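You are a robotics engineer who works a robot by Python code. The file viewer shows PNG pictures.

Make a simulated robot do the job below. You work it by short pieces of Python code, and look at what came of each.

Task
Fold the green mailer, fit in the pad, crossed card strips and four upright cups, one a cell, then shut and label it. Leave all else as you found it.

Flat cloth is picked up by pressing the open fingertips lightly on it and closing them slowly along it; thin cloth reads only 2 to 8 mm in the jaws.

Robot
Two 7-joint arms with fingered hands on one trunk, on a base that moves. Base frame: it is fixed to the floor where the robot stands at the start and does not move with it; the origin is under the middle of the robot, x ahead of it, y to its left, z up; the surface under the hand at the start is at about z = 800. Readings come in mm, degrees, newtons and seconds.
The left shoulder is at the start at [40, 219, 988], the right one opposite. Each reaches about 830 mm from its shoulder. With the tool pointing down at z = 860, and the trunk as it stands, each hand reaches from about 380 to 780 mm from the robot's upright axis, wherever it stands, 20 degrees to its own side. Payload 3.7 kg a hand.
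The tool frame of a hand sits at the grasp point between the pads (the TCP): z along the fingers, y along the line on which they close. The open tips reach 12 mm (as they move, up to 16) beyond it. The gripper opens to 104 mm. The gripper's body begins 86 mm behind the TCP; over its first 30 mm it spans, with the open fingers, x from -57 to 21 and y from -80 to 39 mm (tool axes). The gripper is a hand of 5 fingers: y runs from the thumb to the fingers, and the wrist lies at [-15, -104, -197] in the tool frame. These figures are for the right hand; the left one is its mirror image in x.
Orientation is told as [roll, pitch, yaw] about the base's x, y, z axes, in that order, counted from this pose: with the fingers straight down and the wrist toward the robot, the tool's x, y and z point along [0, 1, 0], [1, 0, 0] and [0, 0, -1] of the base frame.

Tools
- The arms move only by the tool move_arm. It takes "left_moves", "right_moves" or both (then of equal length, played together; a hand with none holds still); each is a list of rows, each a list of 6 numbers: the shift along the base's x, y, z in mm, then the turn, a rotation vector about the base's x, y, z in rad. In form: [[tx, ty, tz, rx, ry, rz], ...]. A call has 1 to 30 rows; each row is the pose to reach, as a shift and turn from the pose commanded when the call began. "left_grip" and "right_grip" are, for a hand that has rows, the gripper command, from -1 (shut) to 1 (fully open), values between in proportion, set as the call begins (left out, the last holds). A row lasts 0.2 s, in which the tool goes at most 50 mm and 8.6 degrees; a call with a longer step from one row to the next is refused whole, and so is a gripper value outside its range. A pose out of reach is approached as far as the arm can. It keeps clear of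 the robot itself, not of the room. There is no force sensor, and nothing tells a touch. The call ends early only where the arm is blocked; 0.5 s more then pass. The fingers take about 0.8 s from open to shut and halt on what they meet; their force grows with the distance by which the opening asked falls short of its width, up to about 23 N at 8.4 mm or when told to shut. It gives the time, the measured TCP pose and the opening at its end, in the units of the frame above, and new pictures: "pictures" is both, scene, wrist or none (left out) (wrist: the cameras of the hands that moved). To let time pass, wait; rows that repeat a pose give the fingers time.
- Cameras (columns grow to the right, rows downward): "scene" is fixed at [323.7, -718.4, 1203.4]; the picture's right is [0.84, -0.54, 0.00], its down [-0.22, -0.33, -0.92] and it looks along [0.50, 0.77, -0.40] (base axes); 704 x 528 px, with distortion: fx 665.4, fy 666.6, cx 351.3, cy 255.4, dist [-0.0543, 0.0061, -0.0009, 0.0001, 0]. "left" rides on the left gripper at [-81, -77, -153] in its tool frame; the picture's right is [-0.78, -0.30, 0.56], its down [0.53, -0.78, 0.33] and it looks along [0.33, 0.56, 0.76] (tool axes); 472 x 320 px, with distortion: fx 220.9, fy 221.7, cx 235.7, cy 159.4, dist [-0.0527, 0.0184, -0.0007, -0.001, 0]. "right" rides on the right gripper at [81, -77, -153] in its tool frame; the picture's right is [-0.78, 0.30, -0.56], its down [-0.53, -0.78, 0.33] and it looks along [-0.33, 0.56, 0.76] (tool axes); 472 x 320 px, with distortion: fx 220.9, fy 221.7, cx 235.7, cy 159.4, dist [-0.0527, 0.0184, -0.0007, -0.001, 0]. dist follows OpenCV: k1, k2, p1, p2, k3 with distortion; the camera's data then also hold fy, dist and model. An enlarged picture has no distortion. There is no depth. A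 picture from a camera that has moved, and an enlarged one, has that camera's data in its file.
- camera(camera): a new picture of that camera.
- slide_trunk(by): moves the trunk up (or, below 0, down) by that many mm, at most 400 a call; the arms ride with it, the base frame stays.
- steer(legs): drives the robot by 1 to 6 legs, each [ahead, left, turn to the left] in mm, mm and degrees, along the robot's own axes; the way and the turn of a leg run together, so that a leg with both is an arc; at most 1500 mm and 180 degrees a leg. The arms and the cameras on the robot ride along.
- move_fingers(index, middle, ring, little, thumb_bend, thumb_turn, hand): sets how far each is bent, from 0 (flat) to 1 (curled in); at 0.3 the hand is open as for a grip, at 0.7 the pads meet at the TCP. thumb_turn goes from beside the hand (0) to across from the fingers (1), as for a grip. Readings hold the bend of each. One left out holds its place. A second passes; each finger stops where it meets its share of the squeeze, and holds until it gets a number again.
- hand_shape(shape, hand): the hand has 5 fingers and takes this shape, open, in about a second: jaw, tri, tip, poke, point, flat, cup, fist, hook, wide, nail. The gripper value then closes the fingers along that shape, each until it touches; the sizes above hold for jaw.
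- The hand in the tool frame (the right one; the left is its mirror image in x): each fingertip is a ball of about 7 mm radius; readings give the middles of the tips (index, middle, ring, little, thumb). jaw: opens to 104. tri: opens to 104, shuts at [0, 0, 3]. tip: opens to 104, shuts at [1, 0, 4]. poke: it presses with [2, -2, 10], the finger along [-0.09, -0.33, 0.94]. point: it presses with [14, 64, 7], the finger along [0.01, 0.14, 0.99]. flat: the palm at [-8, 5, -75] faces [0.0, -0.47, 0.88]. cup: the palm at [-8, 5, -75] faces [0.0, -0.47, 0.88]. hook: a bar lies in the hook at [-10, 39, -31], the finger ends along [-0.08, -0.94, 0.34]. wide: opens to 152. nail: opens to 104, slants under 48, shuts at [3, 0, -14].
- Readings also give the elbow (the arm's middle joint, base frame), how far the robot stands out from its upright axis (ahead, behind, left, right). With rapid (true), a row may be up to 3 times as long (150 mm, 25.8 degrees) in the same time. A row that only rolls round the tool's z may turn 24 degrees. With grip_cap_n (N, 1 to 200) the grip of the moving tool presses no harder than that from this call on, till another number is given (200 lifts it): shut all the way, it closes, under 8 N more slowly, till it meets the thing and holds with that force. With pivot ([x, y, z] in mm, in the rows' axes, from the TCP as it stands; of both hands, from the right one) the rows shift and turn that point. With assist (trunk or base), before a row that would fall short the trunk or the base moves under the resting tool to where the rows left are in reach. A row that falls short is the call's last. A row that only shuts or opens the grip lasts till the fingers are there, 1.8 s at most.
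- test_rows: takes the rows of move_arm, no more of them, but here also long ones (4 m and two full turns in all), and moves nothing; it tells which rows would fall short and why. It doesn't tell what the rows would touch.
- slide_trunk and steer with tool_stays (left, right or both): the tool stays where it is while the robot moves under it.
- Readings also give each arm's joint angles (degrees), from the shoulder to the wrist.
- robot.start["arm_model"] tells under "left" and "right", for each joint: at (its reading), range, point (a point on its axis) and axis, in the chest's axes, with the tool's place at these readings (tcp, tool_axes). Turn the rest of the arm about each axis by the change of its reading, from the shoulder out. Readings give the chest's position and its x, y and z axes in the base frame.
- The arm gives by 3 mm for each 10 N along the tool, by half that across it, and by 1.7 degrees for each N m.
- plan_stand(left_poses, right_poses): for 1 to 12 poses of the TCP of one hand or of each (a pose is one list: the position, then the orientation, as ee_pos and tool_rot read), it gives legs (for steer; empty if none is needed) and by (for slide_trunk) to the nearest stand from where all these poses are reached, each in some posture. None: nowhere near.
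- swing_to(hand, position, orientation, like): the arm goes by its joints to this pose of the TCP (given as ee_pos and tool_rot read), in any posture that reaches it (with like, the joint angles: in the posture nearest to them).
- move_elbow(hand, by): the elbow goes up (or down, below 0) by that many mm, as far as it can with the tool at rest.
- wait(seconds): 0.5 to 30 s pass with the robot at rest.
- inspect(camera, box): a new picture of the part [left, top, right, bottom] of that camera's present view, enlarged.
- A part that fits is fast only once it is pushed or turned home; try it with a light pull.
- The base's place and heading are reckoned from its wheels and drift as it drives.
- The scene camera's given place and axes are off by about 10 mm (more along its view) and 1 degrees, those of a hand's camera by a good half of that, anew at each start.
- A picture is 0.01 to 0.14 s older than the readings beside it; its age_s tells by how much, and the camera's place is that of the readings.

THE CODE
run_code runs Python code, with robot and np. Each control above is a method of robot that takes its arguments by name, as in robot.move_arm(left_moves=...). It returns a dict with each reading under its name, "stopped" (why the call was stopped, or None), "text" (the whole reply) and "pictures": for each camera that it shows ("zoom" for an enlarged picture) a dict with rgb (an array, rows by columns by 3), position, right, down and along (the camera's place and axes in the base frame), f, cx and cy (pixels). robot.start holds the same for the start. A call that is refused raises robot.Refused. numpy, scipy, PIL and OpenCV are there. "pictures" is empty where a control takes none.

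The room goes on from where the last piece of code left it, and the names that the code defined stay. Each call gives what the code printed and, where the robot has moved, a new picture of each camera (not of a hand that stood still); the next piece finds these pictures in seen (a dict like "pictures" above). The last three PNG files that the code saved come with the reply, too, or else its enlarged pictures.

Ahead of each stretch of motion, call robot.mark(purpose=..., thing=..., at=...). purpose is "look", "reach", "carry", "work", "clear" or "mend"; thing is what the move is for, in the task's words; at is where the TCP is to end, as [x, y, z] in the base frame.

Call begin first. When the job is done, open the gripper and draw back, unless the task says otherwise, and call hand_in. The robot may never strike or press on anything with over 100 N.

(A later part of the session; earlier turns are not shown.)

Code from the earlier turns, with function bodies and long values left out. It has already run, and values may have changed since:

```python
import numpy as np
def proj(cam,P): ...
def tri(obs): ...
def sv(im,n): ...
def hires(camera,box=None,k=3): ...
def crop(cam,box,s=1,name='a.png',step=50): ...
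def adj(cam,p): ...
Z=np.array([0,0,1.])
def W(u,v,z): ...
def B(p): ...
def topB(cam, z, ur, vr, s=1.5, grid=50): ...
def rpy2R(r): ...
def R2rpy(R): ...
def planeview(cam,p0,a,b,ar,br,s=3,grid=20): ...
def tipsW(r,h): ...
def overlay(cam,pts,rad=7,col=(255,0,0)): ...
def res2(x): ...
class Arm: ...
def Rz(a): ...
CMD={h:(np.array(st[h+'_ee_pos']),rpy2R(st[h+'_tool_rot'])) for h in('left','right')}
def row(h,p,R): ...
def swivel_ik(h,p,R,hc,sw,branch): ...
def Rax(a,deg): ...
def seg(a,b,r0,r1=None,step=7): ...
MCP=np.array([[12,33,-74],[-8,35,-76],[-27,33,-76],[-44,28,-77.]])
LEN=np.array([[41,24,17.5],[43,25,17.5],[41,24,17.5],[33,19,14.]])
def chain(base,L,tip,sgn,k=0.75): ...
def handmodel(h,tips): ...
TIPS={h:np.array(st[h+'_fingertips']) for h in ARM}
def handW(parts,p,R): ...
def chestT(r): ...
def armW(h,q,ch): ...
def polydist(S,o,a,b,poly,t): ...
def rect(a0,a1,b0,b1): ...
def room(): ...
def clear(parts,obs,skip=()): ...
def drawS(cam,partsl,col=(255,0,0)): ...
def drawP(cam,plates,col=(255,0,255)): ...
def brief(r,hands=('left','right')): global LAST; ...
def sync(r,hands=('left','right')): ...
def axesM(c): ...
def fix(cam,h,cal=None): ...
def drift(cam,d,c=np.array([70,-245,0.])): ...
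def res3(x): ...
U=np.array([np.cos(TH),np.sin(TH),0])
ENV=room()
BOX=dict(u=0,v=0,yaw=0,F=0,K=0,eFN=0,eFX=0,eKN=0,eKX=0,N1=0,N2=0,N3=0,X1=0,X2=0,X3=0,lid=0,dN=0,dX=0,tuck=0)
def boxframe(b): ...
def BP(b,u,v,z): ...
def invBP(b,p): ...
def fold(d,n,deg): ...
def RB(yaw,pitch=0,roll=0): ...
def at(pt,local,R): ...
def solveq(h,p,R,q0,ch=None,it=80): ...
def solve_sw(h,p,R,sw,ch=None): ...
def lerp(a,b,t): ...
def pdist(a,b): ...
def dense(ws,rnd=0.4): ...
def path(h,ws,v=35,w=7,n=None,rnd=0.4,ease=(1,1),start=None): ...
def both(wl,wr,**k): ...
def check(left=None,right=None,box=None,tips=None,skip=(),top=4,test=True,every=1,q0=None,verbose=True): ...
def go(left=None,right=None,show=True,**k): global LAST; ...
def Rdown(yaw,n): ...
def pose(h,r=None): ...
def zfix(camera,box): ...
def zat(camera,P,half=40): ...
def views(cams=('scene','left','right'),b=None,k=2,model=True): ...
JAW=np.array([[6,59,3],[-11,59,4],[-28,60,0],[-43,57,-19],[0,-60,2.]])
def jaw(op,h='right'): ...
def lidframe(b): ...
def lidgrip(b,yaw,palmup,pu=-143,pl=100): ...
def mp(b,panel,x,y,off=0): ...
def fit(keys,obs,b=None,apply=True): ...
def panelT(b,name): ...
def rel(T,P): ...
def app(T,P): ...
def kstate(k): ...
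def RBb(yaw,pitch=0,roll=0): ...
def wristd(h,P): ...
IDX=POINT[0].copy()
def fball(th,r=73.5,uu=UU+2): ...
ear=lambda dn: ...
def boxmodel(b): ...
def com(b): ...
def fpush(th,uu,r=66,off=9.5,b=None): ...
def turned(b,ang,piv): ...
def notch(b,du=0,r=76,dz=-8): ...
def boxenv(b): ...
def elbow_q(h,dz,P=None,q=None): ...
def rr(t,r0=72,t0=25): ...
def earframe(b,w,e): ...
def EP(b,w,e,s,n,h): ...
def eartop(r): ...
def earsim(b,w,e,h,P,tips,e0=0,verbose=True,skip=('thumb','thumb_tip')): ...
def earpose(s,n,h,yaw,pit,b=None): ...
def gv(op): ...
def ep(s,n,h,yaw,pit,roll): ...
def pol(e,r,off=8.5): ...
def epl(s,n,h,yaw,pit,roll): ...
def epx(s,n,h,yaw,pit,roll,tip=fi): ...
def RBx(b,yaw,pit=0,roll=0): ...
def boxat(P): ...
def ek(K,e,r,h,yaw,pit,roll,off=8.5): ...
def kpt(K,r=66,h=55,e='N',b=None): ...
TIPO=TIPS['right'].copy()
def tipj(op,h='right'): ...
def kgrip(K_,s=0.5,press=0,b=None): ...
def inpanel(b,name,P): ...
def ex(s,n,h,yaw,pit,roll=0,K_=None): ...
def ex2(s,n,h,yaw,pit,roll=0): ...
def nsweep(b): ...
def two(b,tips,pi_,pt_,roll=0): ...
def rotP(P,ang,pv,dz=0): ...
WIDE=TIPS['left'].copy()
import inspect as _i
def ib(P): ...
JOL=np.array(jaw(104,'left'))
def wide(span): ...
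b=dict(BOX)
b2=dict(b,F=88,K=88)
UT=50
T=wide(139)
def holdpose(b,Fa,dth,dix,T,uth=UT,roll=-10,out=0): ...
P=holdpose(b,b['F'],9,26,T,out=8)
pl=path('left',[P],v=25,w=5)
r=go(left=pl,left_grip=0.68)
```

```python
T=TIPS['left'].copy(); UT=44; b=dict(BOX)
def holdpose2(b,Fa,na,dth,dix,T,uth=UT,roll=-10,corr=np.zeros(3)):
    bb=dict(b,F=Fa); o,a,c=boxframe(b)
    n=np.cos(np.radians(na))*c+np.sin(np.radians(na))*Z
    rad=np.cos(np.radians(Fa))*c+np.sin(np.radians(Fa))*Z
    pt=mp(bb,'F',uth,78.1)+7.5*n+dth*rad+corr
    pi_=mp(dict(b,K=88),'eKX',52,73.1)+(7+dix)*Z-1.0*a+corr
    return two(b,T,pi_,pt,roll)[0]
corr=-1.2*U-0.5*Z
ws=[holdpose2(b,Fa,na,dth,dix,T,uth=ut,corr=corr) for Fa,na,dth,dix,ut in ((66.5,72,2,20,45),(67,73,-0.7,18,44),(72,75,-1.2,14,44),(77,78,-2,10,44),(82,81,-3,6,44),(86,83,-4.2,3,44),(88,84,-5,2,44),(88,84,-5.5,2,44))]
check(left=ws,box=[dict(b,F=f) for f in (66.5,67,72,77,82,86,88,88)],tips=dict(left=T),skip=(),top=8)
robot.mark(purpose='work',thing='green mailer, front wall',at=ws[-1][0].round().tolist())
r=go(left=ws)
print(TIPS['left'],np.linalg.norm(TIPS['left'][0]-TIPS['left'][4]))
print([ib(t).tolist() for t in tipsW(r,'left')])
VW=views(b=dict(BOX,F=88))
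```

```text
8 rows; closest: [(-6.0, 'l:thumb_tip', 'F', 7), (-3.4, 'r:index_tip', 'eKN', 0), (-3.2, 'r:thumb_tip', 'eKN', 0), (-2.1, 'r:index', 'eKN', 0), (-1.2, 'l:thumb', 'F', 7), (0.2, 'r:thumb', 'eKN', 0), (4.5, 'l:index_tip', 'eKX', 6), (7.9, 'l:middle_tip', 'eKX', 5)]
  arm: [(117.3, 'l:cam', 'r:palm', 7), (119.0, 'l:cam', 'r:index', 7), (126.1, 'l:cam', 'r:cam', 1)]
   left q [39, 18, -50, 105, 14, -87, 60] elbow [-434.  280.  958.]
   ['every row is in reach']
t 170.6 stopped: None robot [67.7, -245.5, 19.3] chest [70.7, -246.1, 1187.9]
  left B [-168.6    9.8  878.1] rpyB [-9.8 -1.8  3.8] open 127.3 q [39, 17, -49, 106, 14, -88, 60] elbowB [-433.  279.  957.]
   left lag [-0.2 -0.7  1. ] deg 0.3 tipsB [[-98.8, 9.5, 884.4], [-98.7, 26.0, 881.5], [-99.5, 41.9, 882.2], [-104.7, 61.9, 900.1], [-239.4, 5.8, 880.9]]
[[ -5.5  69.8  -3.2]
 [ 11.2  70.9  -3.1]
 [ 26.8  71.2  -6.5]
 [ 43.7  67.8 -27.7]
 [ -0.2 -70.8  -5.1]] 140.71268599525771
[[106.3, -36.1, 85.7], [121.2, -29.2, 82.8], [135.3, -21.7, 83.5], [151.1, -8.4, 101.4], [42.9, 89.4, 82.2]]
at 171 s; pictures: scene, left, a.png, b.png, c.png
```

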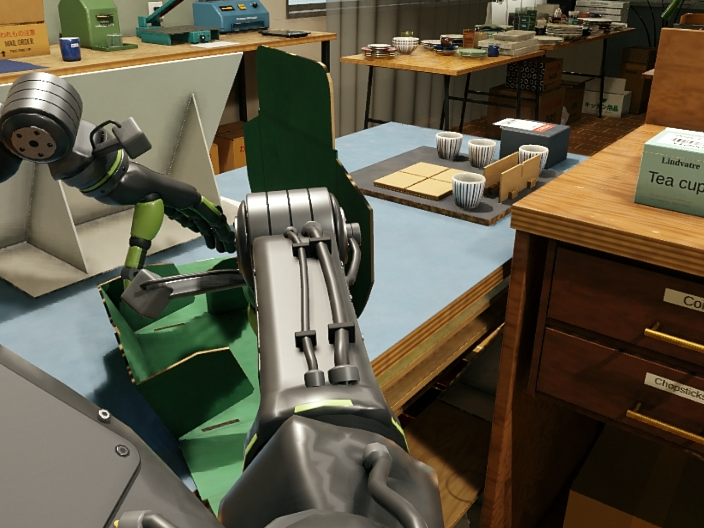

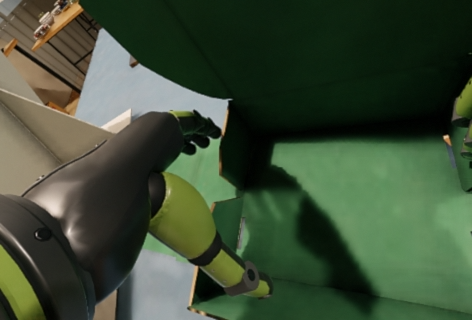

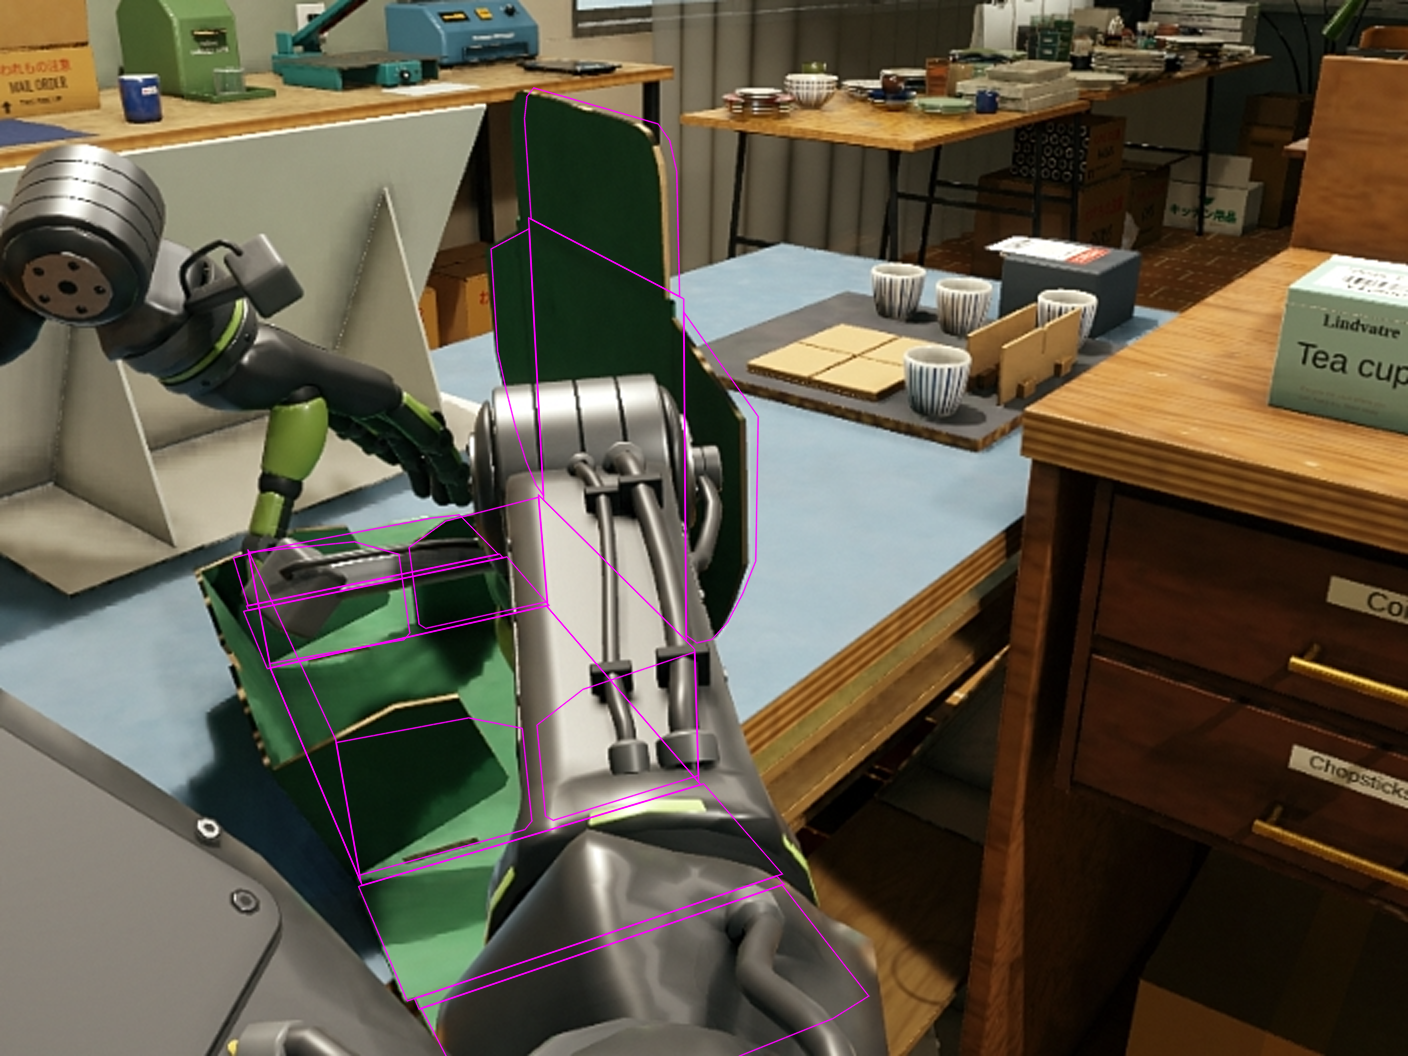

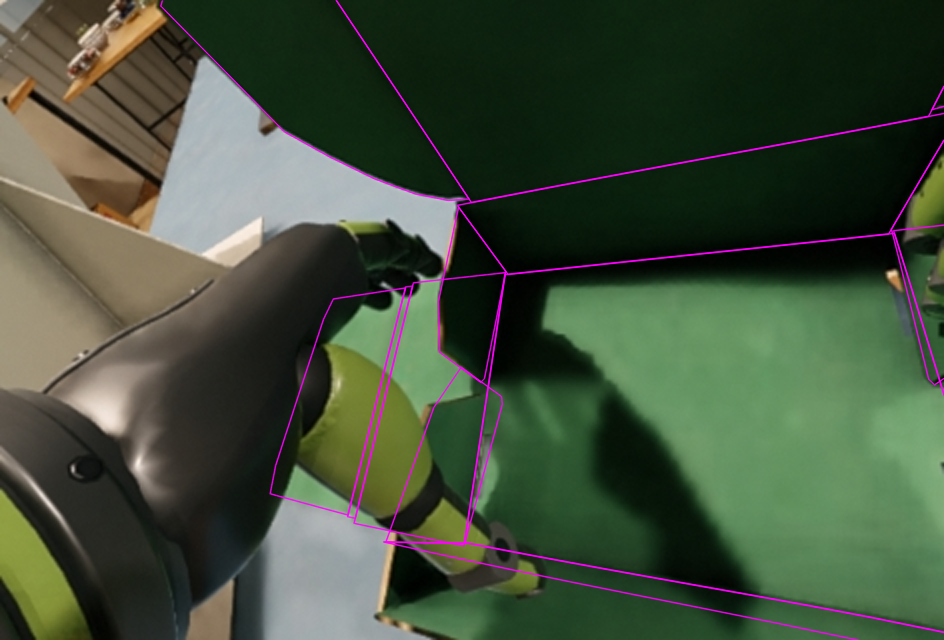

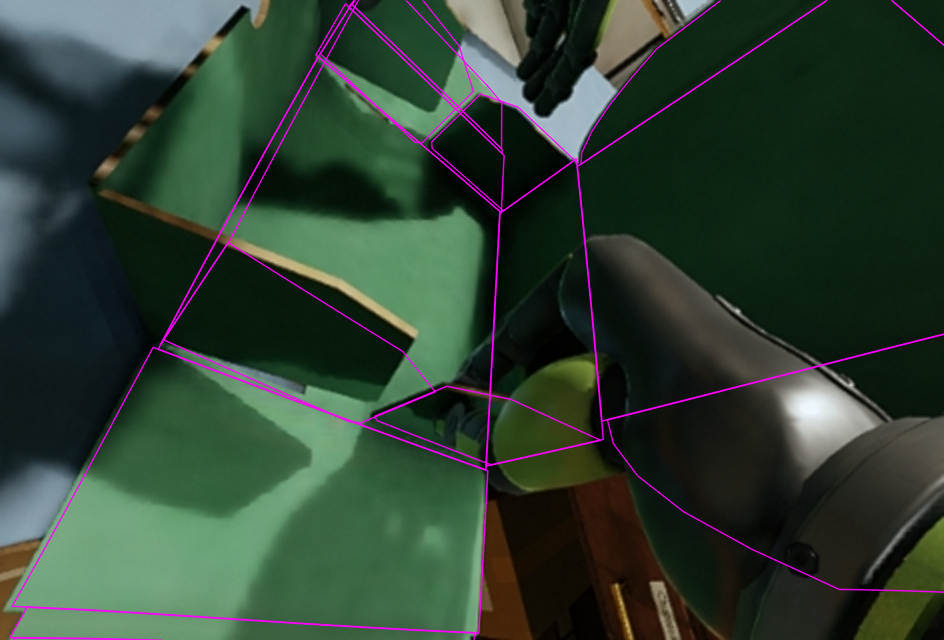

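```python
T=TIPS['left'].copy(); b=dict(BOX)
corr=-0.5*U-1.2*Z
ws=[holdpose2(b,Fa,na,dth,dix,T,uth=44,corr=corr) for Fa,na,dth,dix in ((76,70,5,14),(66,62,6,20),(66.5,64,0.5,18),(66.5,65,-3,16))]
print([ib(P[0]+P[1]@T[4]).tolist() for P in ws])
robot.mark(purpose='mend',thing='green mailer, front wall',at=ws[-1][0].round().tolist())
r=go(left=ws)
print(TIPS['left'],np.linalg.norm(TIPS['left'][0]-TIPS['left'][4]))
print([ib(t).tolist() for t in tipsW(r,'left')])
z=zat('scene',mp(b,'F',44,78),60) if False else None
```

```text
[[43.8, 109.4, 88.0], [43.8, 124.5, 83.8], [43.8, 121.4, 79.1], [43.8, 119.9, 76.0]]
t 171.9 stopped: None robot [67.7, -245.5, 19.3] chest [69.7, -245.1, 1190.9]
  left B [-196.    17.7  882.9] rpyB [-10.1  -7.8  -0.9] open 127.2 q [34, 23, -51, 115, 10, -84, 60] elbowB [-457.  307.  953.]
   left lag [-0.3 -0.1  3.5] deg 0.1 tipsB [[-127.5, 11.7, 896.4], [-125.8, 28.1, 893.6], [-125.3, 44.1, 894.2], [-130.8, 64.5, 911.5], [-267.5, 19.6, 877.9]]
[[ -5.5  69.8  -3.2]
 [ 11.2  70.9  -3.1]
 [ 26.8  71.2  -6.5]
 [ 43.7  67.8 -27.7]
 [ -0.1 -71.5  -4.8]] 141.41219890801503
[[96.0, -9.2, 97.7], [111.6, -3.8, 94.9], [126.2, 2.6, 95.5], [142.4, 16.3, 112.8], [43.3, 120.7, 79.2]]
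at 172 s; pictures: scene, left
```

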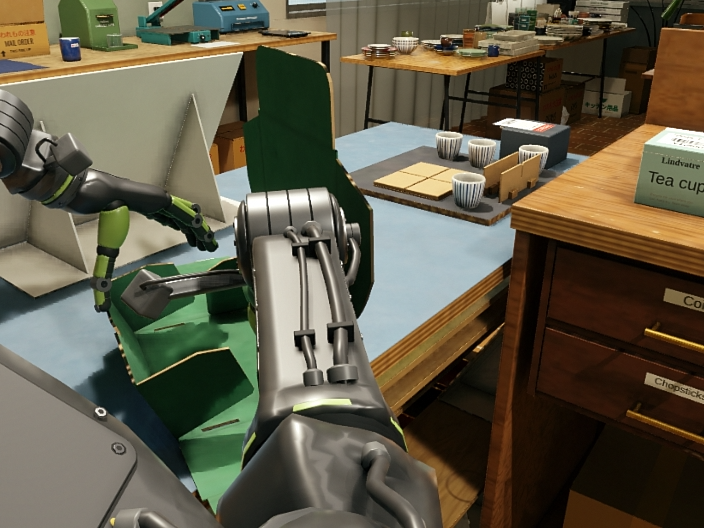

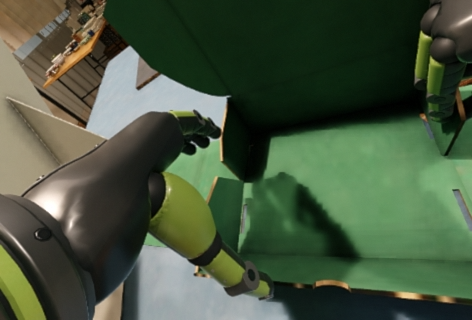

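```python
pt=tipsW(LAST,'left')[4]
z1=zat('scene',pt,50); z2=zat('left',pt,45)
sv(drawP(z1,boxmodel(BOX))['rgb'],'a.png'); sv(drawP(z2,boxmodel(BOX))['rgb'],'b.png')
print(proj(z1,pt),proj(z2,pt)); print(LAST['text'])
print(np.array(LAST['right_ee_pos'])-CMD['right'][0])
```

```text
[355.45331856 261.38585919] [232.69568618 197.18252963]
clock: 171.9
left_ee_pos: [510.5, -50.7, 882.9]
left_tool_rot: [-10.1, -7.8, 18.5]
left_opening: 127.2
left_shape: wide
left_bend: [0.24, 0.23, 0.22, 0.14, 0.0, 1.0]
left_fingertips: [[-5.5, 69.8, -3.2], [11.2, 70.9, -3.1], [26.8, 71.2, -6.5], [43.7, 67.8, -27.7], [-0.1, -71.5, -4.8]]
left_joint angles: [34.4, 22.8, -51.4, 115.1, 10.2, -83.5, 60.1]
left_elbow: [168.3, 135.5, 952.7]
right_ee_pos: [566.4, -233.5, 851.8]
right_tool_rot: [-9.2, -7.9, 73.4]
right_opening: 0.2
right_shape: tip
right_bend: [0.7, 1.0, 1.0, 1.0, 0.69, 1.0]
right_fingertips: [[2.0, 2.6, 3.8], [-9.1, -3.4, -58.4], [-25.3, -4.5, -65.9], [-36.9, -6.1, -69.6], [0.5, -8.1, 1.8]]
right_joint angles: [32.8, 48.7, -47.1, 111.0, 53.9, -50.8, -9.6]
right_elbow: [379.3, -614.3, 1012.2]
left joints allow a turn about the tool's z of: [230.0, -50.0]
trunk travel left (down, up): [-428.0, 44.0]
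robot x, y, heading: [67.7, -245.5, 19.3]
stands out: [565.0, 325.0, 400.0, 527.0]
chest position: [69.7, -245.1, 1190.9]
chest axes: [[0.9444, 0.3287, -0.001], [-0.3287, 0.9444, 0.0005], [0.0012, -0.0002, 1.0]]
[ 0.79133794 -2.4107725   1.78690949]
at 172 s; pictures: a.png, b.png
```

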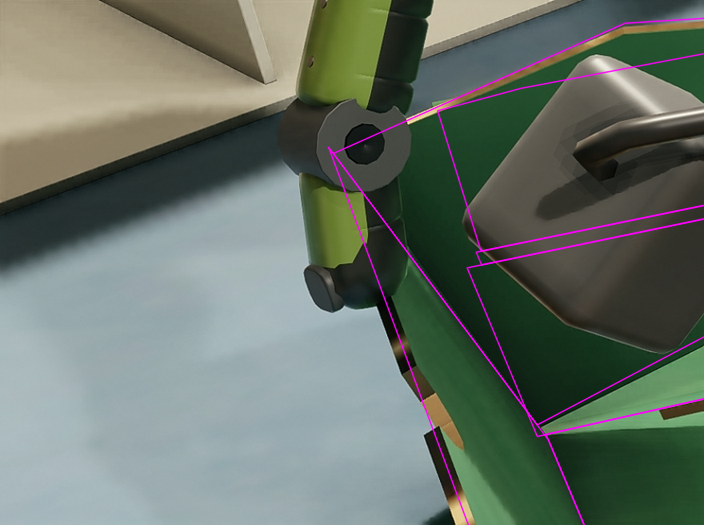

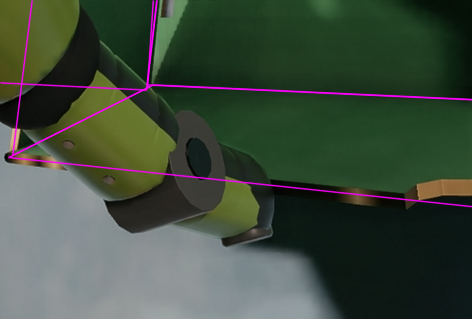

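```python
T=TIPS['left'].copy(); b=dict(BOX)
corr=np.zeros(3)
ws=[holdpose2(b,Fa,na,dth,dix,T,uth=44,corr=corr) for Fa,na,dth,dix in ((69,66,-4.8,14),(73.5,68,-5,11),(78,70,-5.3,8),(82,72,-5.8,5),(85.5,74,-6.3,3),(87.5,75,-7,2),(88,75,-7.5,1.5))]
print([ib(P[0]+P[1]@T[4]).tolist() for P in ws])
robot.mark(purpose='work',thing='green mailer, front wall',at=ws[-1][0].round().tolist())
r=go(left=ws)
print(TIPS['left'],np.linalg.norm(TIPS['left'][0]-TIPS['left'][4]))
print([ib(t).tolist() for t in tipsW(r,'left')])
VW=views(b=dict(BOX,F=88))
```

```text
[[44.0, 115.6, 76.8], [44.0, 109.9, 78.5], [44.0, 104.0, 79.8], [44.0, 98.7, 80.2], [44.0, 94.0, 80.3], [44.0, 91.3, 79.8], [44.0, 90.7, 79.3]]
t 173.5 stopped: None robot [67.7, -245.5, 19.3] chest [69.9, -245.3, 1190.9]
  left B [-169.3   11.   883.1] rpyB [-10.   -1.8   3.5] open 127.6 q [39, 18, -49, 106, 14, -87, 60] elbowB [-432.  279.  962.]
   left lag [-0.8  0.2  6.7] deg 0.7 tipsB [[-99.5, 10.4, 889.4], [-99.3, 26.9, 886.4], [-100.0, 42.8, 887.1], [-105.2, 62.8, 904.9], [-240.7, 6.7, 886.2]]
[[ -5.5  69.8  -3.2]
 [ 11.2  70.9  -3.1]
 [ 26.8  71.2  -6.5]
 [ 43.7  67.8 -27.7]
 [ -1.  -71.4  -5.3]] 141.28729596110188
[[106.7, -35.1, 90.7], [121.7, -28.2, 87.7], [135.8, -20.8, 88.4], [151.8, -7.6, 106.2], [43.0, 91.0, 87.5]]
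at 174 s; pictures: scene, left, a.png, b.png, c.png
```

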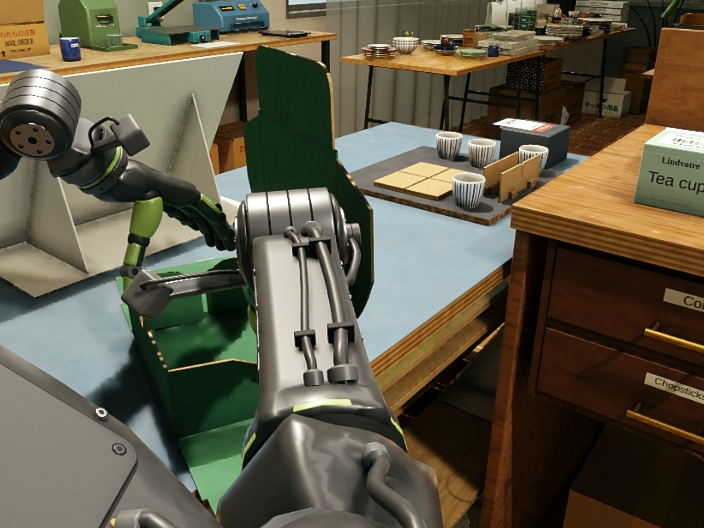

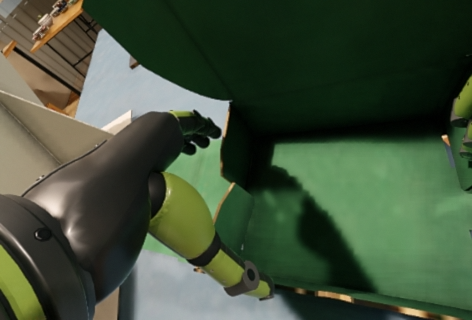

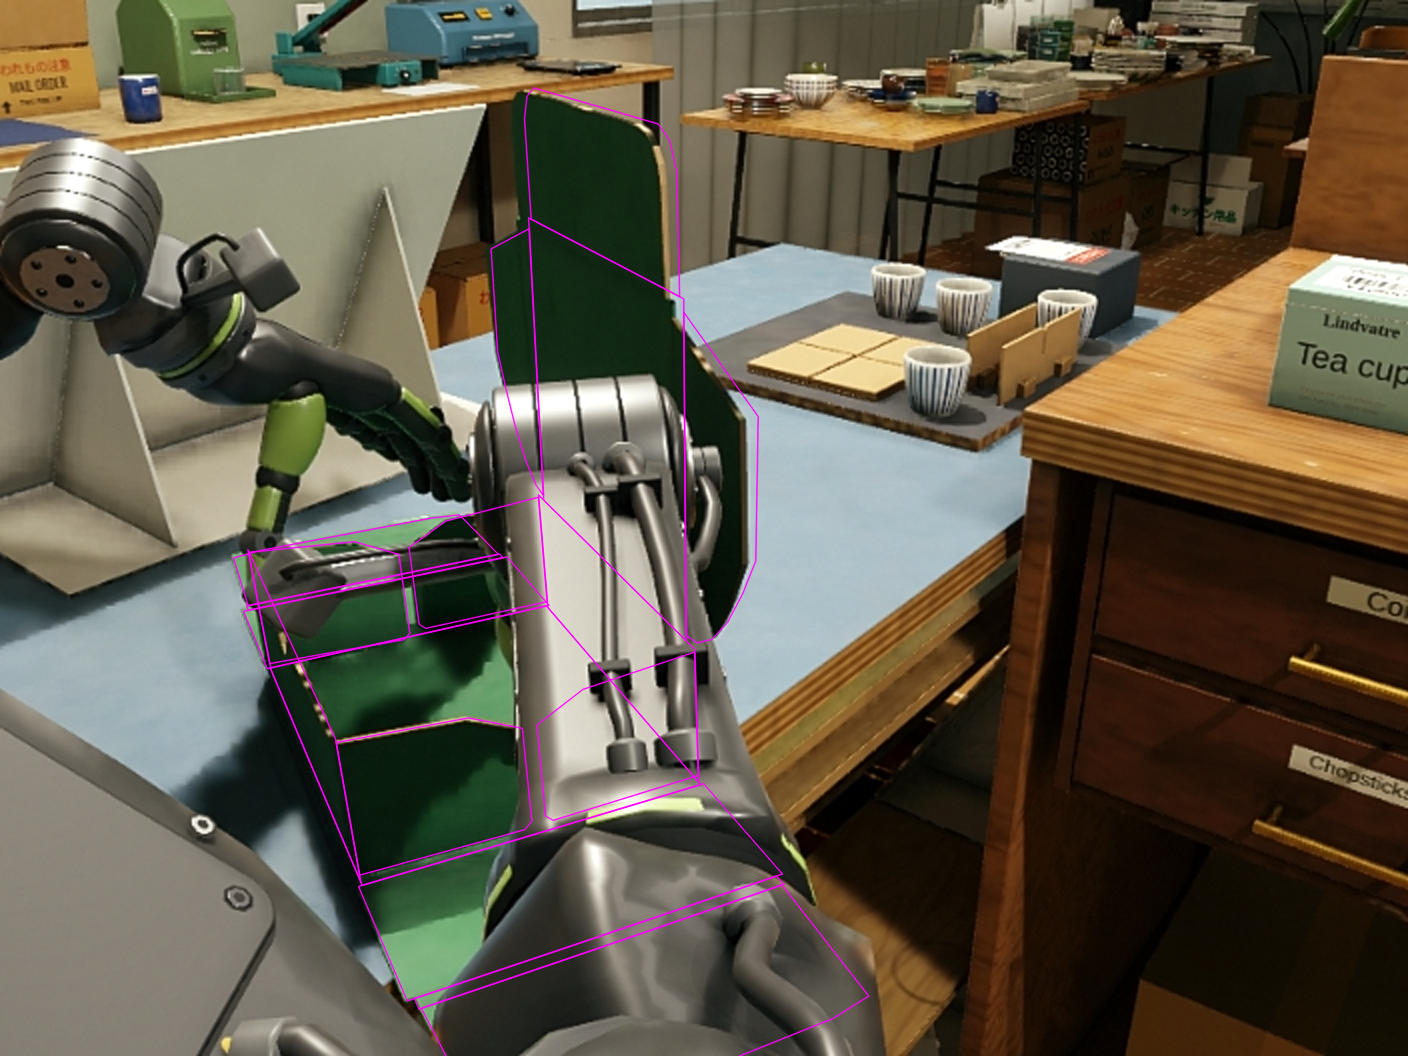

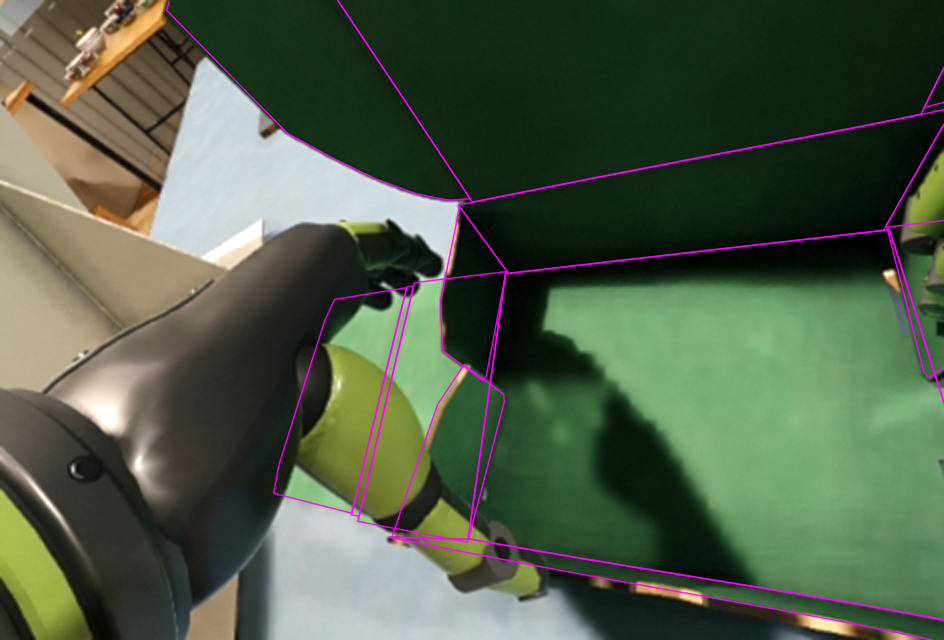

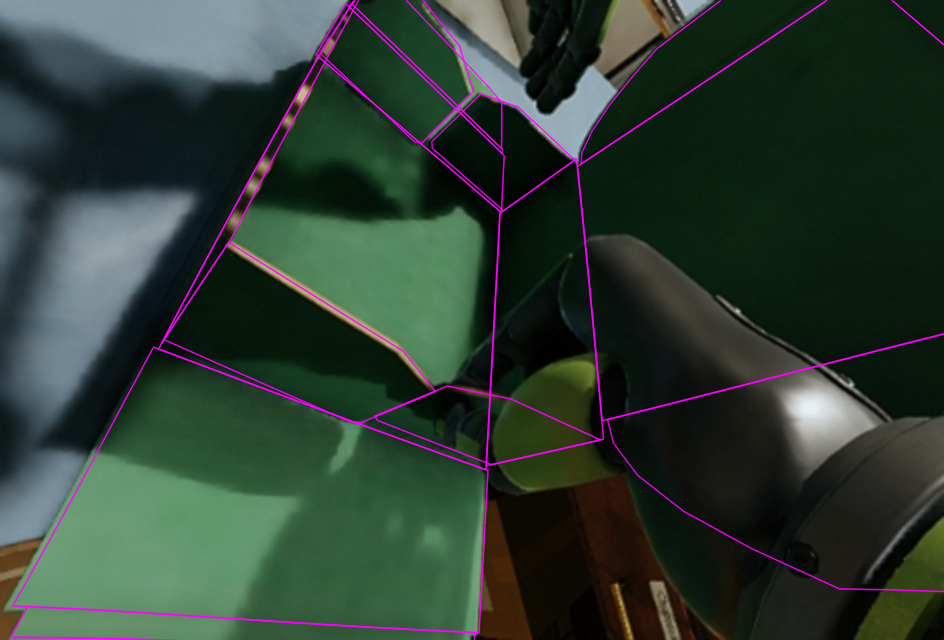

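```python
BOX['F']=88
b=dict(BOX); T=TIPS['left'].copy()
p0,R0=CMD['left']; pt=p0+R0@T[4]; pi_=p0+R0@T[0]
o,a,c=boxframe(b)
P=two(b,T,pi_-8.2*Z+1.0*a,pt-1.0*Z,-10)[0]
ws=path('left',[P],n=2)
robot.mark(purpose='work',thing='green mailer, back wall ear',at=P[0].round().tolist())
r=go(left=ws)
print([ib(t).tolist() for t in tipsW(r,'left')])
pi_=tipsW(LAST,'left')[0]
z1=zat('right',pi_,50); z2=zat('left',pi_,45)
sv(drawP(z1,boxmodel(BOX))['rgb'],'a.png'); sv(z2['rgb'],'b.png')
print(proj(z1,tipsW(LAST,'left')[0]),proj(z2,pi_))
```

```text
t 174.4 stopped: None robot [67.7, -245.5, 19.3] chest [69.8, -245.4, 1190.9]
  left B [-169.3   10.6  878.8] rpyB [-9.9  0.8  3.8] open 128.1 q [40, 17, -48, 104, 16, -89, 59] elbowB [-430.  275.  960.]
   left lag [-0.5 -0.7  7.1] deg 0.4 tipsB [[-99.3, 10.3, 881.9], [-99.3, 26.8, 878.9], [-100.0, 42.7, 879.6], [-104.5, 62.8, 897.6], [-240.9, 6.0, 886.5]]
[[106.8, -35.4, 83.2], [121.7, -28.3, 80.2], [135.8, -20.8, 80.9], [152.0, -8.2, 98.9], [42.4, 90.9, 87.8]]
[232.91732356 161.42193678] [234.85888646 158.71337166]
at 174 s; pictures: scene, left, a.png, b.png
```

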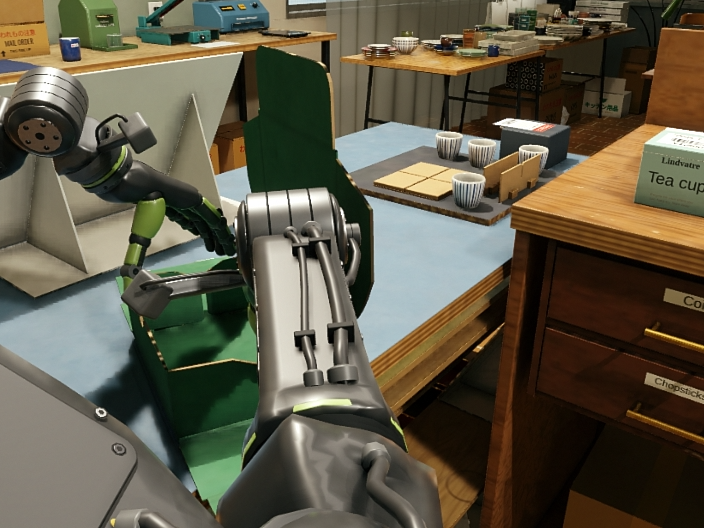

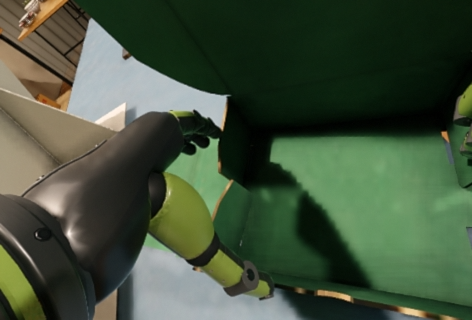

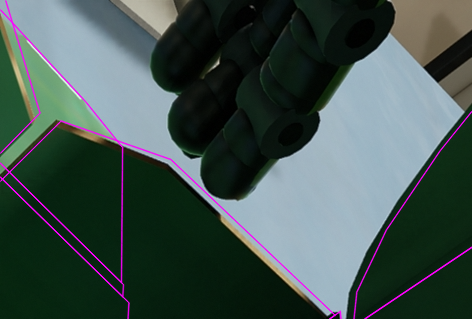

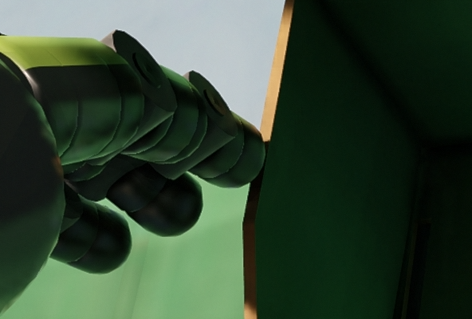

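```python
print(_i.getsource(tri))
def tr(*a):
    o=tri(list(a)) if True else None
    return o
for nm,p1,p2 in (('shoulder',(168,165),(250,222)),('index',(227,172),(235,159))):
    try: o=tri([(z1,p1),(z2,p2)])
    except Exception as e: o=tri(z1,p1,z2,p2)
    print(nm,o, ib(o[0] if isinstance(o,tuple) else o))
```

```text
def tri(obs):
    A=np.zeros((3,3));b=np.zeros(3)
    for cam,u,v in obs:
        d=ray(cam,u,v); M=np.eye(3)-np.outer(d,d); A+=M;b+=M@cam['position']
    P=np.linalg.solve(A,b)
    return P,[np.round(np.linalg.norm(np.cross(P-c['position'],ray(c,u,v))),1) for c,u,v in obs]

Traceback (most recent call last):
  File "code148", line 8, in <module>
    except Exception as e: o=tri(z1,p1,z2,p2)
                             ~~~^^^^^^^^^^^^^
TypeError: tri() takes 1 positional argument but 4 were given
at 174 s; pictures: none, as the robot has not moved
```

```python
for nm,p1,p2 in (('shoulder',(168,165),(250,222)),('index',(227,172),(235,159))):
    o=tri([(z1,*p1),(z2,*p2)]); print(nm,o[1], ib(o[0]))
print(ib(mp(BOX,'eKX',58,72.7)))
```

```text
shoulder [np.float64(0.6), np.float64(0.6)] [108.7 -27.5  71.1]
index [np.float64(0.0), np.float64(0.0)] [109.2 -37.6  79.8]
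[108.7 -26.1  72.3]
at 174 s; pictures: none, as the robot has not moved
```

```python
print(TIPO, IDX)
for op in (104,70,52,10):
    T=jaw(op); P=chain(MCP[0],LEN[0],T[0],1); d=P[3]-P[2]; print(op,np.round(P,0).tolist(),'distal deg',np.degrees(np.arctan2(d[1],d[2])).round())
OP=52; TJ=jaw(OP); FT=(TJ[0]+TJ[1])/2
def side_pt(th,ph,r,off=8.5):
    "fingertip centre (u,z) for N side: outer panel at th, inner rolled by ph, r from the inner hinge"
    t=np.radians(th); p=np.radians(ph)
    d=lambda a: np.array([-np.cos(a),np.sin(a)])
    h=np.array([-107.3,1.5])+78.7*d(t)+6.5*d(t+p/2)
    return h+r*d(t+p)-off*d(t+p+np.pi/2)
def spose(uz,pitch,yaw=0,v=5,roll=0,b=None,local=None):
    b=b or BOX
    return at(BP(b,uz[0],v,uz[1]),FT if local is None else local,RB(b['yaw']+yaw,pitch,roll))
b=dict(BOX,K=89.5)
for yaw in (0,-10):
  for nm,th,ph,r,pitch in (('lift0',0,0,64,-50),('30',30,0,64,-48),('60',60,0,64,-45),('90',90,0,62,-42),('p45',90,45,55,-35),('p90',90,90,42,-25),('p120',90,120,44,-15),('p140',90,140,58,-6),('p152',90,152,60,-3)):
    P=spose(side_pt(th,ph,r),pitch,yaw); bb=dict(b,N1=th,N2=ph/2,N3=ph/2,eFN=90,eKN=90)
    q,ep,er=solveq('right',*P,np.array(LAST['right_joint angles']),chestT(LAST))
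    parts=handW(handmodel('right',TJ),*P); obs=dict(ENV,**boxmodel(bb))
    print(yaw,nm,'tip',ib(P[0]+P[1]@FT),'thumb',ib(P[0]+P[1]@TJ[4]),'wd',wristd('right',P).round(),q.round().astype(int).tolist(),round(ep),[x for x in clear(parts,obs,())[:12] if x[1] not in('index_tip','middle_tip','ring_tip')][:4])
```

```text
[[  0.9  58.7   2.2]
 [ -8.7  -4.  -48.3]
 [-25.   -8.2 -58.6]
 [-35.7  -9.4 -63.2]
 [  0.9 -56.3   3.3]] [14.3 63.7 -0.2]
104 [[12.0, 33.0, -74.0], [9.0, 52.0, -38.0], [7.0, 58.0, -14.0], [6.0, 59.0, 3.0]] distal deg 4.0
70 [[12.0, 33.0, -74.0], [9.0, 50.0, -37.0], [7.0, 49.0, -13.0], [6.0, 42.0, 3.0]] distal deg -23.0
52 [[12.0, 33.0, -74.0], [9.0, 46.0, -35.0], [7.0, 42.0, -12.0], [6.0, 33.0, 3.0]] distal deg -31.0
10 [[12.0, 33.0, -74.0], [9.0, 30.0, -33.0], [7.0, 21.0, -11.0], [6.0, 12.0, 4.0]] distal deg -33.0
0 lift0 tip [-256.5    5.    -7. ] thumb [-300.5    7.5  -57.5] wd 538.0 [-3, 41, -4, 64, 137, -79, -114] 0 [(-8.6, 'ring', 'N3'), (-6.7, 'middle', 'N3'), (-6.5, 'index', 'N3'), (-4.2, 'little_tip', 'N3')]
0 30 tip [-240.8    5.    68.7] thumb [-286.5    7.5   19.8] wd 478.0 [-10, 50, -2, 85, 141, -67, -104] 0 [(-8.9, 'middle', 'N3'), (-8.6, 'index', 'N3'), (-7.5, 'ring', 'N3'), (-2.9, 'little_tip', 'N3')]
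0 60 tip [-189.3    5.   126.5] thumb [-237.5    7.5   80. ] wd 425.0 [-7, 56, -6, 99, 139, -53, -92] 0 [(-6.4, 'middle', 'N3'), (-5.2, 'index', 'N3'), (-4.5, 'ring', 'N3'), (4.9, 'little_tip', 'N3')]
0 90 tip [-115.8    5.   148.7] thumb [-166.4    7.5  104.8] wd 400.0 [9, 57, -21, 106, 129, -41, -77] 0 [(0.4, 'middle', 'N3'), (1.0, 'index', 'N3'), (2.2, 'ring', 'N3'), (12.5, 'little_tip', 'N3')]
0 p45 tip [-71.9   5.  131.1] thumb [-127.5    7.5   93.7] wd 398.0 [24, 56, -38, 106, 115, -35, -63] 0 [(3.6, 'middle', 'N3'), (4.3, 'index', 'N3'), (7.4, 'ring', 'N3'), (14.9, 'thumb_tip', 'N2')]
0 p90 tip [-60.7   5.   93.3] thumb [-122.     7.5   66.1] wd 403.0 [31, 54, -46, 105, 99, -38, -47] 0 [(5.2, 'middle', 'N3'), (5.7, 'index', 'N3'), (5.7, 'thumb_tip', 'N1'), (8.0, 'thumb_tip', 'eFN')]
0 p120 tip [-59.3   5.   68.8] thumb [-124.4    7.5   52.7] wd 405.0 [35, 51, -49, 105, 85, -46, -34] 0 [(5.2, 'middle', 'N3'), (5.5, 'index', 'N3'), (8.1, 'thumb_tip', 'N1'), (8.7, 'ring', 'N3')]
0 p140 tip [-57.4   5.   43.5] thumb [-124.2    7.5   37.7] wd 412.0 [39, 46, -52, 103, 75, -54, -27] 0 [(4.9, 'middle', 'N3'), (5.1, 'index', 'N3'), (7.9, 'thumb_tip', 'N1'), (8.0, 'ring', 'N3')]
0 p152 tip [-65.3   5.   32.8] thumb [-132.3    7.5   30.5] wd 414.0 [39, 46, -52, 102, 74, -56, -26] 0 [(4.5, 'middle', 'N3'), (4.6, 'index', 'N3'), (7.2, 'ring', 'N3'), (8.6, 'little_tip', 'N3')]
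-10 lift0 tip [-256.5    5.    -7. ] thumb [-299.4   15.1  -57.5] wd 511.0 [-13, 39, 2, 74, 139, -68, -114] 0 [(-8.6, 'ring', 'N3'), (-6.7, 'middle', 'N3'), (-6.5, 'index', 'N3'), (-0.7, 'little_tip', 'N3')]
-10 30 tip [-240.8    5.    68.7] thumb [-285.4   15.4   19.8] wd 447.0 [-20, 47, 5, 94, 141, -55, -104] 0 [(-8.9, 'index', 'N3'), (-8.7, 'ring', 'N3'), (-8.2, 'middle', 'N3'), (3.8, 'little_tip', 'N3')]
-10 60 tip [-189.3    5.   126.5] thumb [-236.4   15.8   80. ] wd 391.0 [-17, 54, 2, 108, 135, -41, -89] 0 [(-6.9, 'index', 'N3'), (-5.1, 'middle', 'N3'), (-0.7, 'ring', 'N3'), (11.6, 'little_tip', 'N3')]
-10 90 tip [-115.8    5.   148.7] thumb [-165.2   16.3  104.8] wd 364.0 [0, 58, -17, 114, 120, -27, -68] 0 [(-0.6, 'index', 'N3'), (1.8, 'middle', 'N3'), (6.5, 'ring', 'N3'), (19.3, 'little_tip', 'N3')]
-10 p45 tip [-71.9   5.  131.1] thumb [-126.3   17.1   93.7] wd 364.0 [21, 60, -41, 115, 97, -21, -42] 0 [(3.2, 'index', 'N3'), (4.7, 'middle', 'N3'), (10.4, 'ring', 'N3'), (13.7, 'thumb_tip', 'N2')]
-10 p90 tip [-60.7   5.   93.3] thumb [-120.6   18.1   66.1] wd 371.0 [25, 55, -44, 113, 76, -31, -23] 0 [(4.3, 'thumb_tip', 'N1'), (5.2, 'middle', 'N3'), (5.7, 'index', 'N3'), (6.6, 'thumb_tip', 'eFN')]
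-10 p120 tip [-59.3   5.   68.8] thumb [-122.9   18.8   52.7] wd 377.0 [30, 51, -46, 112, 67, -44, -15] 0 [(4.5, 'middle', 'N3'), (6.3, 'index', 'N3'), (6.6, 'ring', 'N3'), (6.6, 'thumb_tip', 'N1')]
-10 p140 tip [-57.4   5.   43.5] thumb [-122.7   19.1   37.7] wd 389.0 [34, 46, -49, 109, 62, -54, -10] 0 [(3.8, 'middle', 'N3'), (4.6, 'ring', 'N3'), (5.9, 'little_tip', 'N3'), (6.2, 'index', 'N3')]
-10 p152 tip [-65.3   5.   32.8] thumb [-130.8   19.1   30.5] wd 392.0 [34, 46, -50, 108, 62, -56, -10] 0 [(2.5, 'little_tip', 'N3'), (3.2, 'middle', 'N3'), (3.3, 'ring', 'N3'), (5.9, 'index', 'N3')]
at 174 s; pictures: none, as the robot has not moved
```

```python
print([j['range'] for j in robot.start['arm_model']['right']['joints']] if 'joints' in robot.start['arm_model']['right'] else robot.start['arm_model']['right'].keys())
TO=jaw(104); b=dict(BOX,K=89.5)
for yaw,pitch,roll in ((-15,-52,0),(-25,-52,0),(-25,-58,0),(-35,-55,0),(-25,-55,-15),(-25,-55,15)):
    P=spose((-255,-22),pitch,yaw,v=20,roll=roll,local=TO[0])
    q,ep,er=solveq('right',*P,np.array([-13, 39, 2, 74, 139, -68, -100]),chestT(LAST))
    parts=handW(handmodel('right',TO),*P); obs=dict(ENV,**boxmodel(b))
    print(yaw,pitch,roll,'wd',wristd('right',P).round(),q.round().astype(int).tolist(),round(ep),clear(parts,obs,())[:4],[ib(P[0]+P[1]@t).tolist() for t in TO[1:3]])
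```

```text
dict_keys(['at', 'range', 'point', 'axis', 'slides', 'tcp', 'tool_axes'])
-15 -52 0 wd 530.0 [-14, 32, 7, 67, 137, -72, -120] 0 [(1.5, 'middle', 'N3'), (1.8, 'index', 'N3'), (3.2, 'ring', 'N3'), (9.9, 'little_tip', 'N3')] [[-258.6, 3.4, -22.6], [-265.5, -12.4, -19.4]]
-25 -52 0 wd 505.0 [-22, 27, 11, 76, 139, -61, -122] 0 [(0.7, 'index', 'N3'), (2.3, 'middle', 'N3'), (6.5, 'ring', 'N3'), (12.4, 'ring_tip', 'N3')] [[-261.5, 4.3, -22.6], [-271.0, -10.1, -19.4]]
-25 -58 0 wd 527.0 [-17, 24, 11, 68, 141, -69, -126] 0 [(3.6, 'index', 'N3'), (4.6, 'middle', 'N3'), (8.2, 'ring', 'N3'), (12.6, 'ring_tip', 'N3')] [[-261.4, 4.2, -22.5], [-271.2, -10.0, -19.6]]
-35 -55 0 wd 493.0 [-25, 19, 15, 80, 141, -56, -127] 0 [(1.0, 'index', 'N3'), (4.0, 'middle', 'N3'), (9.9, 'ring', 'N3'), (12.9, 'ring_tip', 'N3')] [[-264.1, 5.6, -22.6], [-276.0, -6.8, -19.5]]
-25 -55 -15 wd 491.0 [-25, 16, 17, 81, 139, -57, -135] 0 [(0.9, 'index', 'N3'), (1.8, 'middle', 'N3'), (6.7, 'ring', 'N3'), (8.2, 'ring_tip', 'N3')] [[-264.6, 6.1, -20.0], [-276.7, -5.3, -14.5]]
-25 -55 15 wd 550.0 [-9, 32, 4, 59, 140, -78, -116] 0 [(3.4, 'index', 'N3'), (5.2, 'middle', 'N3'), (8.6, 'ring', 'N3'), (15.0, 'index_tip', 'N3')] [[-257.8, 3.5, -25.1], [-264.3, -12.8, -24.6]]
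at 174 s; pictures: none, as the robot has not moved
```

```python
print(robot.start['arm_model']['right']['range'])
b=dict(BOX,K=89.5)
p0,R0=CMD['right']; o,a,c=boxframe(b)
w1=(p0+42*Z-4*a+3*c,R0)
w2=spose((-170,75),-20,-14,v=0,local=TO[0])
w3=spose((-285,35),-42,-20,v=15,local=TO[0])
w4=spose((-288,-20),-52,-20,v=20,local=TO[0])
pr=path('right',[w1,w2,w3,w4],v=40,w=7)
TT=np.array(TIPO); TT[[0,4]]=jaw(50)[[0,4]]
check(right=pr,box=b,tips=dict(right=TT),top=6)
print([ib(P[0]).tolist() for P in pr])
```

```text
[[-66.0, 170.0], [-23.0, 147.0], [-147.0, 147.0], [2.0, 144.0], [-164.0, 164.0], [-115.0, 115.0], [-172.0, 172.0]]
11 rows; closest: [(12.5, 'r:index_tip', 'eKN', 1), (15.8, 'r:thumb_tip', 'N3', 5), (15.9, 'r:index_tip', 'N3', 7), (17.7, 'r:index', 'eKN', 1), (19.4, 'r:index_tip', 'eFN', 2), (20.4, 'r:thumb', 'N3', 5)]
  arm: [(102.3, 'l:cam', 'r:palm', 0), (103.8, 'l:cam', 'r:index', 0), (318.3, 'l:upper', 'r:upper', 7)]
   right q [-20, 38, 3, 69, 150, -67, -127] elbow [-705. -432.  948.]
   ['every row is in reach']
[[-103.4, -16.6, 69.1], [-127.7, -10.9, 84.9], [-161.9, -4.3, 76.7], [-195.7, 2.0, 66.2], [-228.7, 8.0, 53.4], [-260.4, 13.5, 37.8], [-289.3, 18.3, 21.3], [-314.8, 22.7, 2.4], [-328.6, 26.0, -25.3], [-327.2, 27.1, -52.1], [-326.4, 27.6, -64.6]]
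at 174 s; pictures: scene
```

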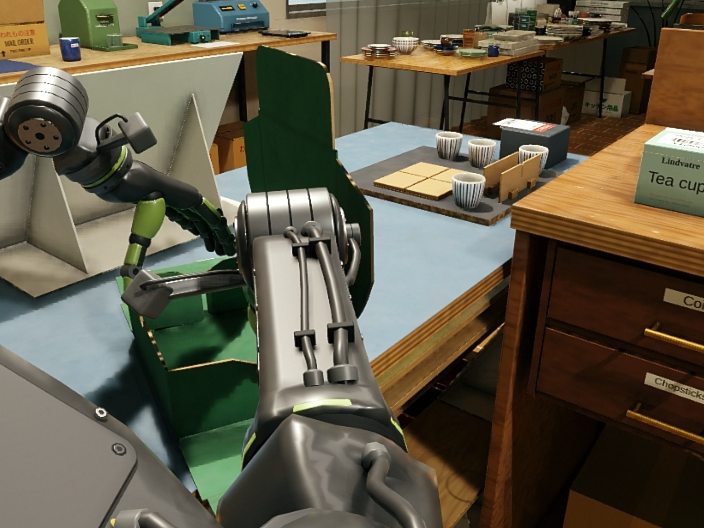

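```python
w1=(p0+46*Z-3*a+3*c,R0)
w2=spose((-165,95),-18,-14,v=0,local=TO[0])
w3=spose((-292,55),-40,-20,v=15,local=TO[0])
w4=spose((-288,-20),-52,-20,v=20,local=TO[0])
pr=path('right',[w1,w2,w3,w4],v=42,w=7)
check(right=pr,box=b,tips=dict(right=TT),top=4,test=False)
robot.mark(purpose='reach',thing='green mailer, near side wall',at=w4[0].round().tolist())
r=go(right=pr,right_grip=gv(46),grip_cap_n=200)
r=robot.hand_shape(shape='jaw',hand='right'); brief(r)
print([ib(t).tolist() for t in tipsW(r,'left')]); print([ib(t).tolist() for t in tipsW(r,'right')])
VW=views(b=dict(BOX,K=89.5))
```

```text
11 rows; closest: [(18.8, 'r:index_tip', 'eKN', 1), (21.4, 'r:thumb_tip', 'eFN', 0), (22.5, 'r:thumb', 'eFN', 0), (22.5, 'r:thumb_tip', 'eKN', 0)]
  arm: [(101.2, 'l:cam', 'r:palm', 0), (102.6, 'l:cam', 'r:index', 0), (318.3, 'l:upper', 'r:upper', 7)]
   right q [-20, 39, 1, 69, 153, -67, -128] elbow [-704. -438.  953.]
t 177.4 stopped: None robot [67.7, -245.5, 19.3] chest [69.1, -246.9, 1189.2]
  right B [-341.2 -354.9  736.1] rpyB [ -0.1 -52.   44.8] open 46.6 q [-20, 33, 10, 70, 142, -70, -122] elbowB [-708. -412.  937.]
   right lag [ 0.1 -0.5  2. ] deg 0.1 tipsB [[-325.3, -339.1, 756.8], [-362.0, -389.6, 761.9], [-357.8, -407.4, 765.1], [-354.1, -418.6, 768.1], [-352.1, -366.7, 710.2]]
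t 178.3 stopped: None robot [67.7, -245.5, 19.3] chest [69.2, -246.9, 1189.2]
  left B [-169.3   10.4  878.9] rpyB [-10.    0.9   3.6] open 127.4 q [39, 17, -48, 104, 17, -88, 59] elbowB [-431.  276.  961.]
  right B [-341.  -354.9  736.1] rpyB [  0.1 -51.8  44.7] open 99.1 q [-20, 33, 10, 70, 142, -70, -121] elbowB [-709. -416.  935.]
[[106.3, -36.7, 84.8], [121.3, -28.6, 80.2], [135.4, -21.2, 80.8], [151.7, -8.6, 98.8], [43.4, 90.0, 86.0]]
[[-290.8, 19.6, -22.9], [-297.1, 4.8, -23.7], [-305.9, -10.2, -23.3], [-323.7, -19.7, -14.5], [-359.4, 39.3, -110.5]]
at 178 s; pictures: scene, right, a.png, b.png, c.png
```

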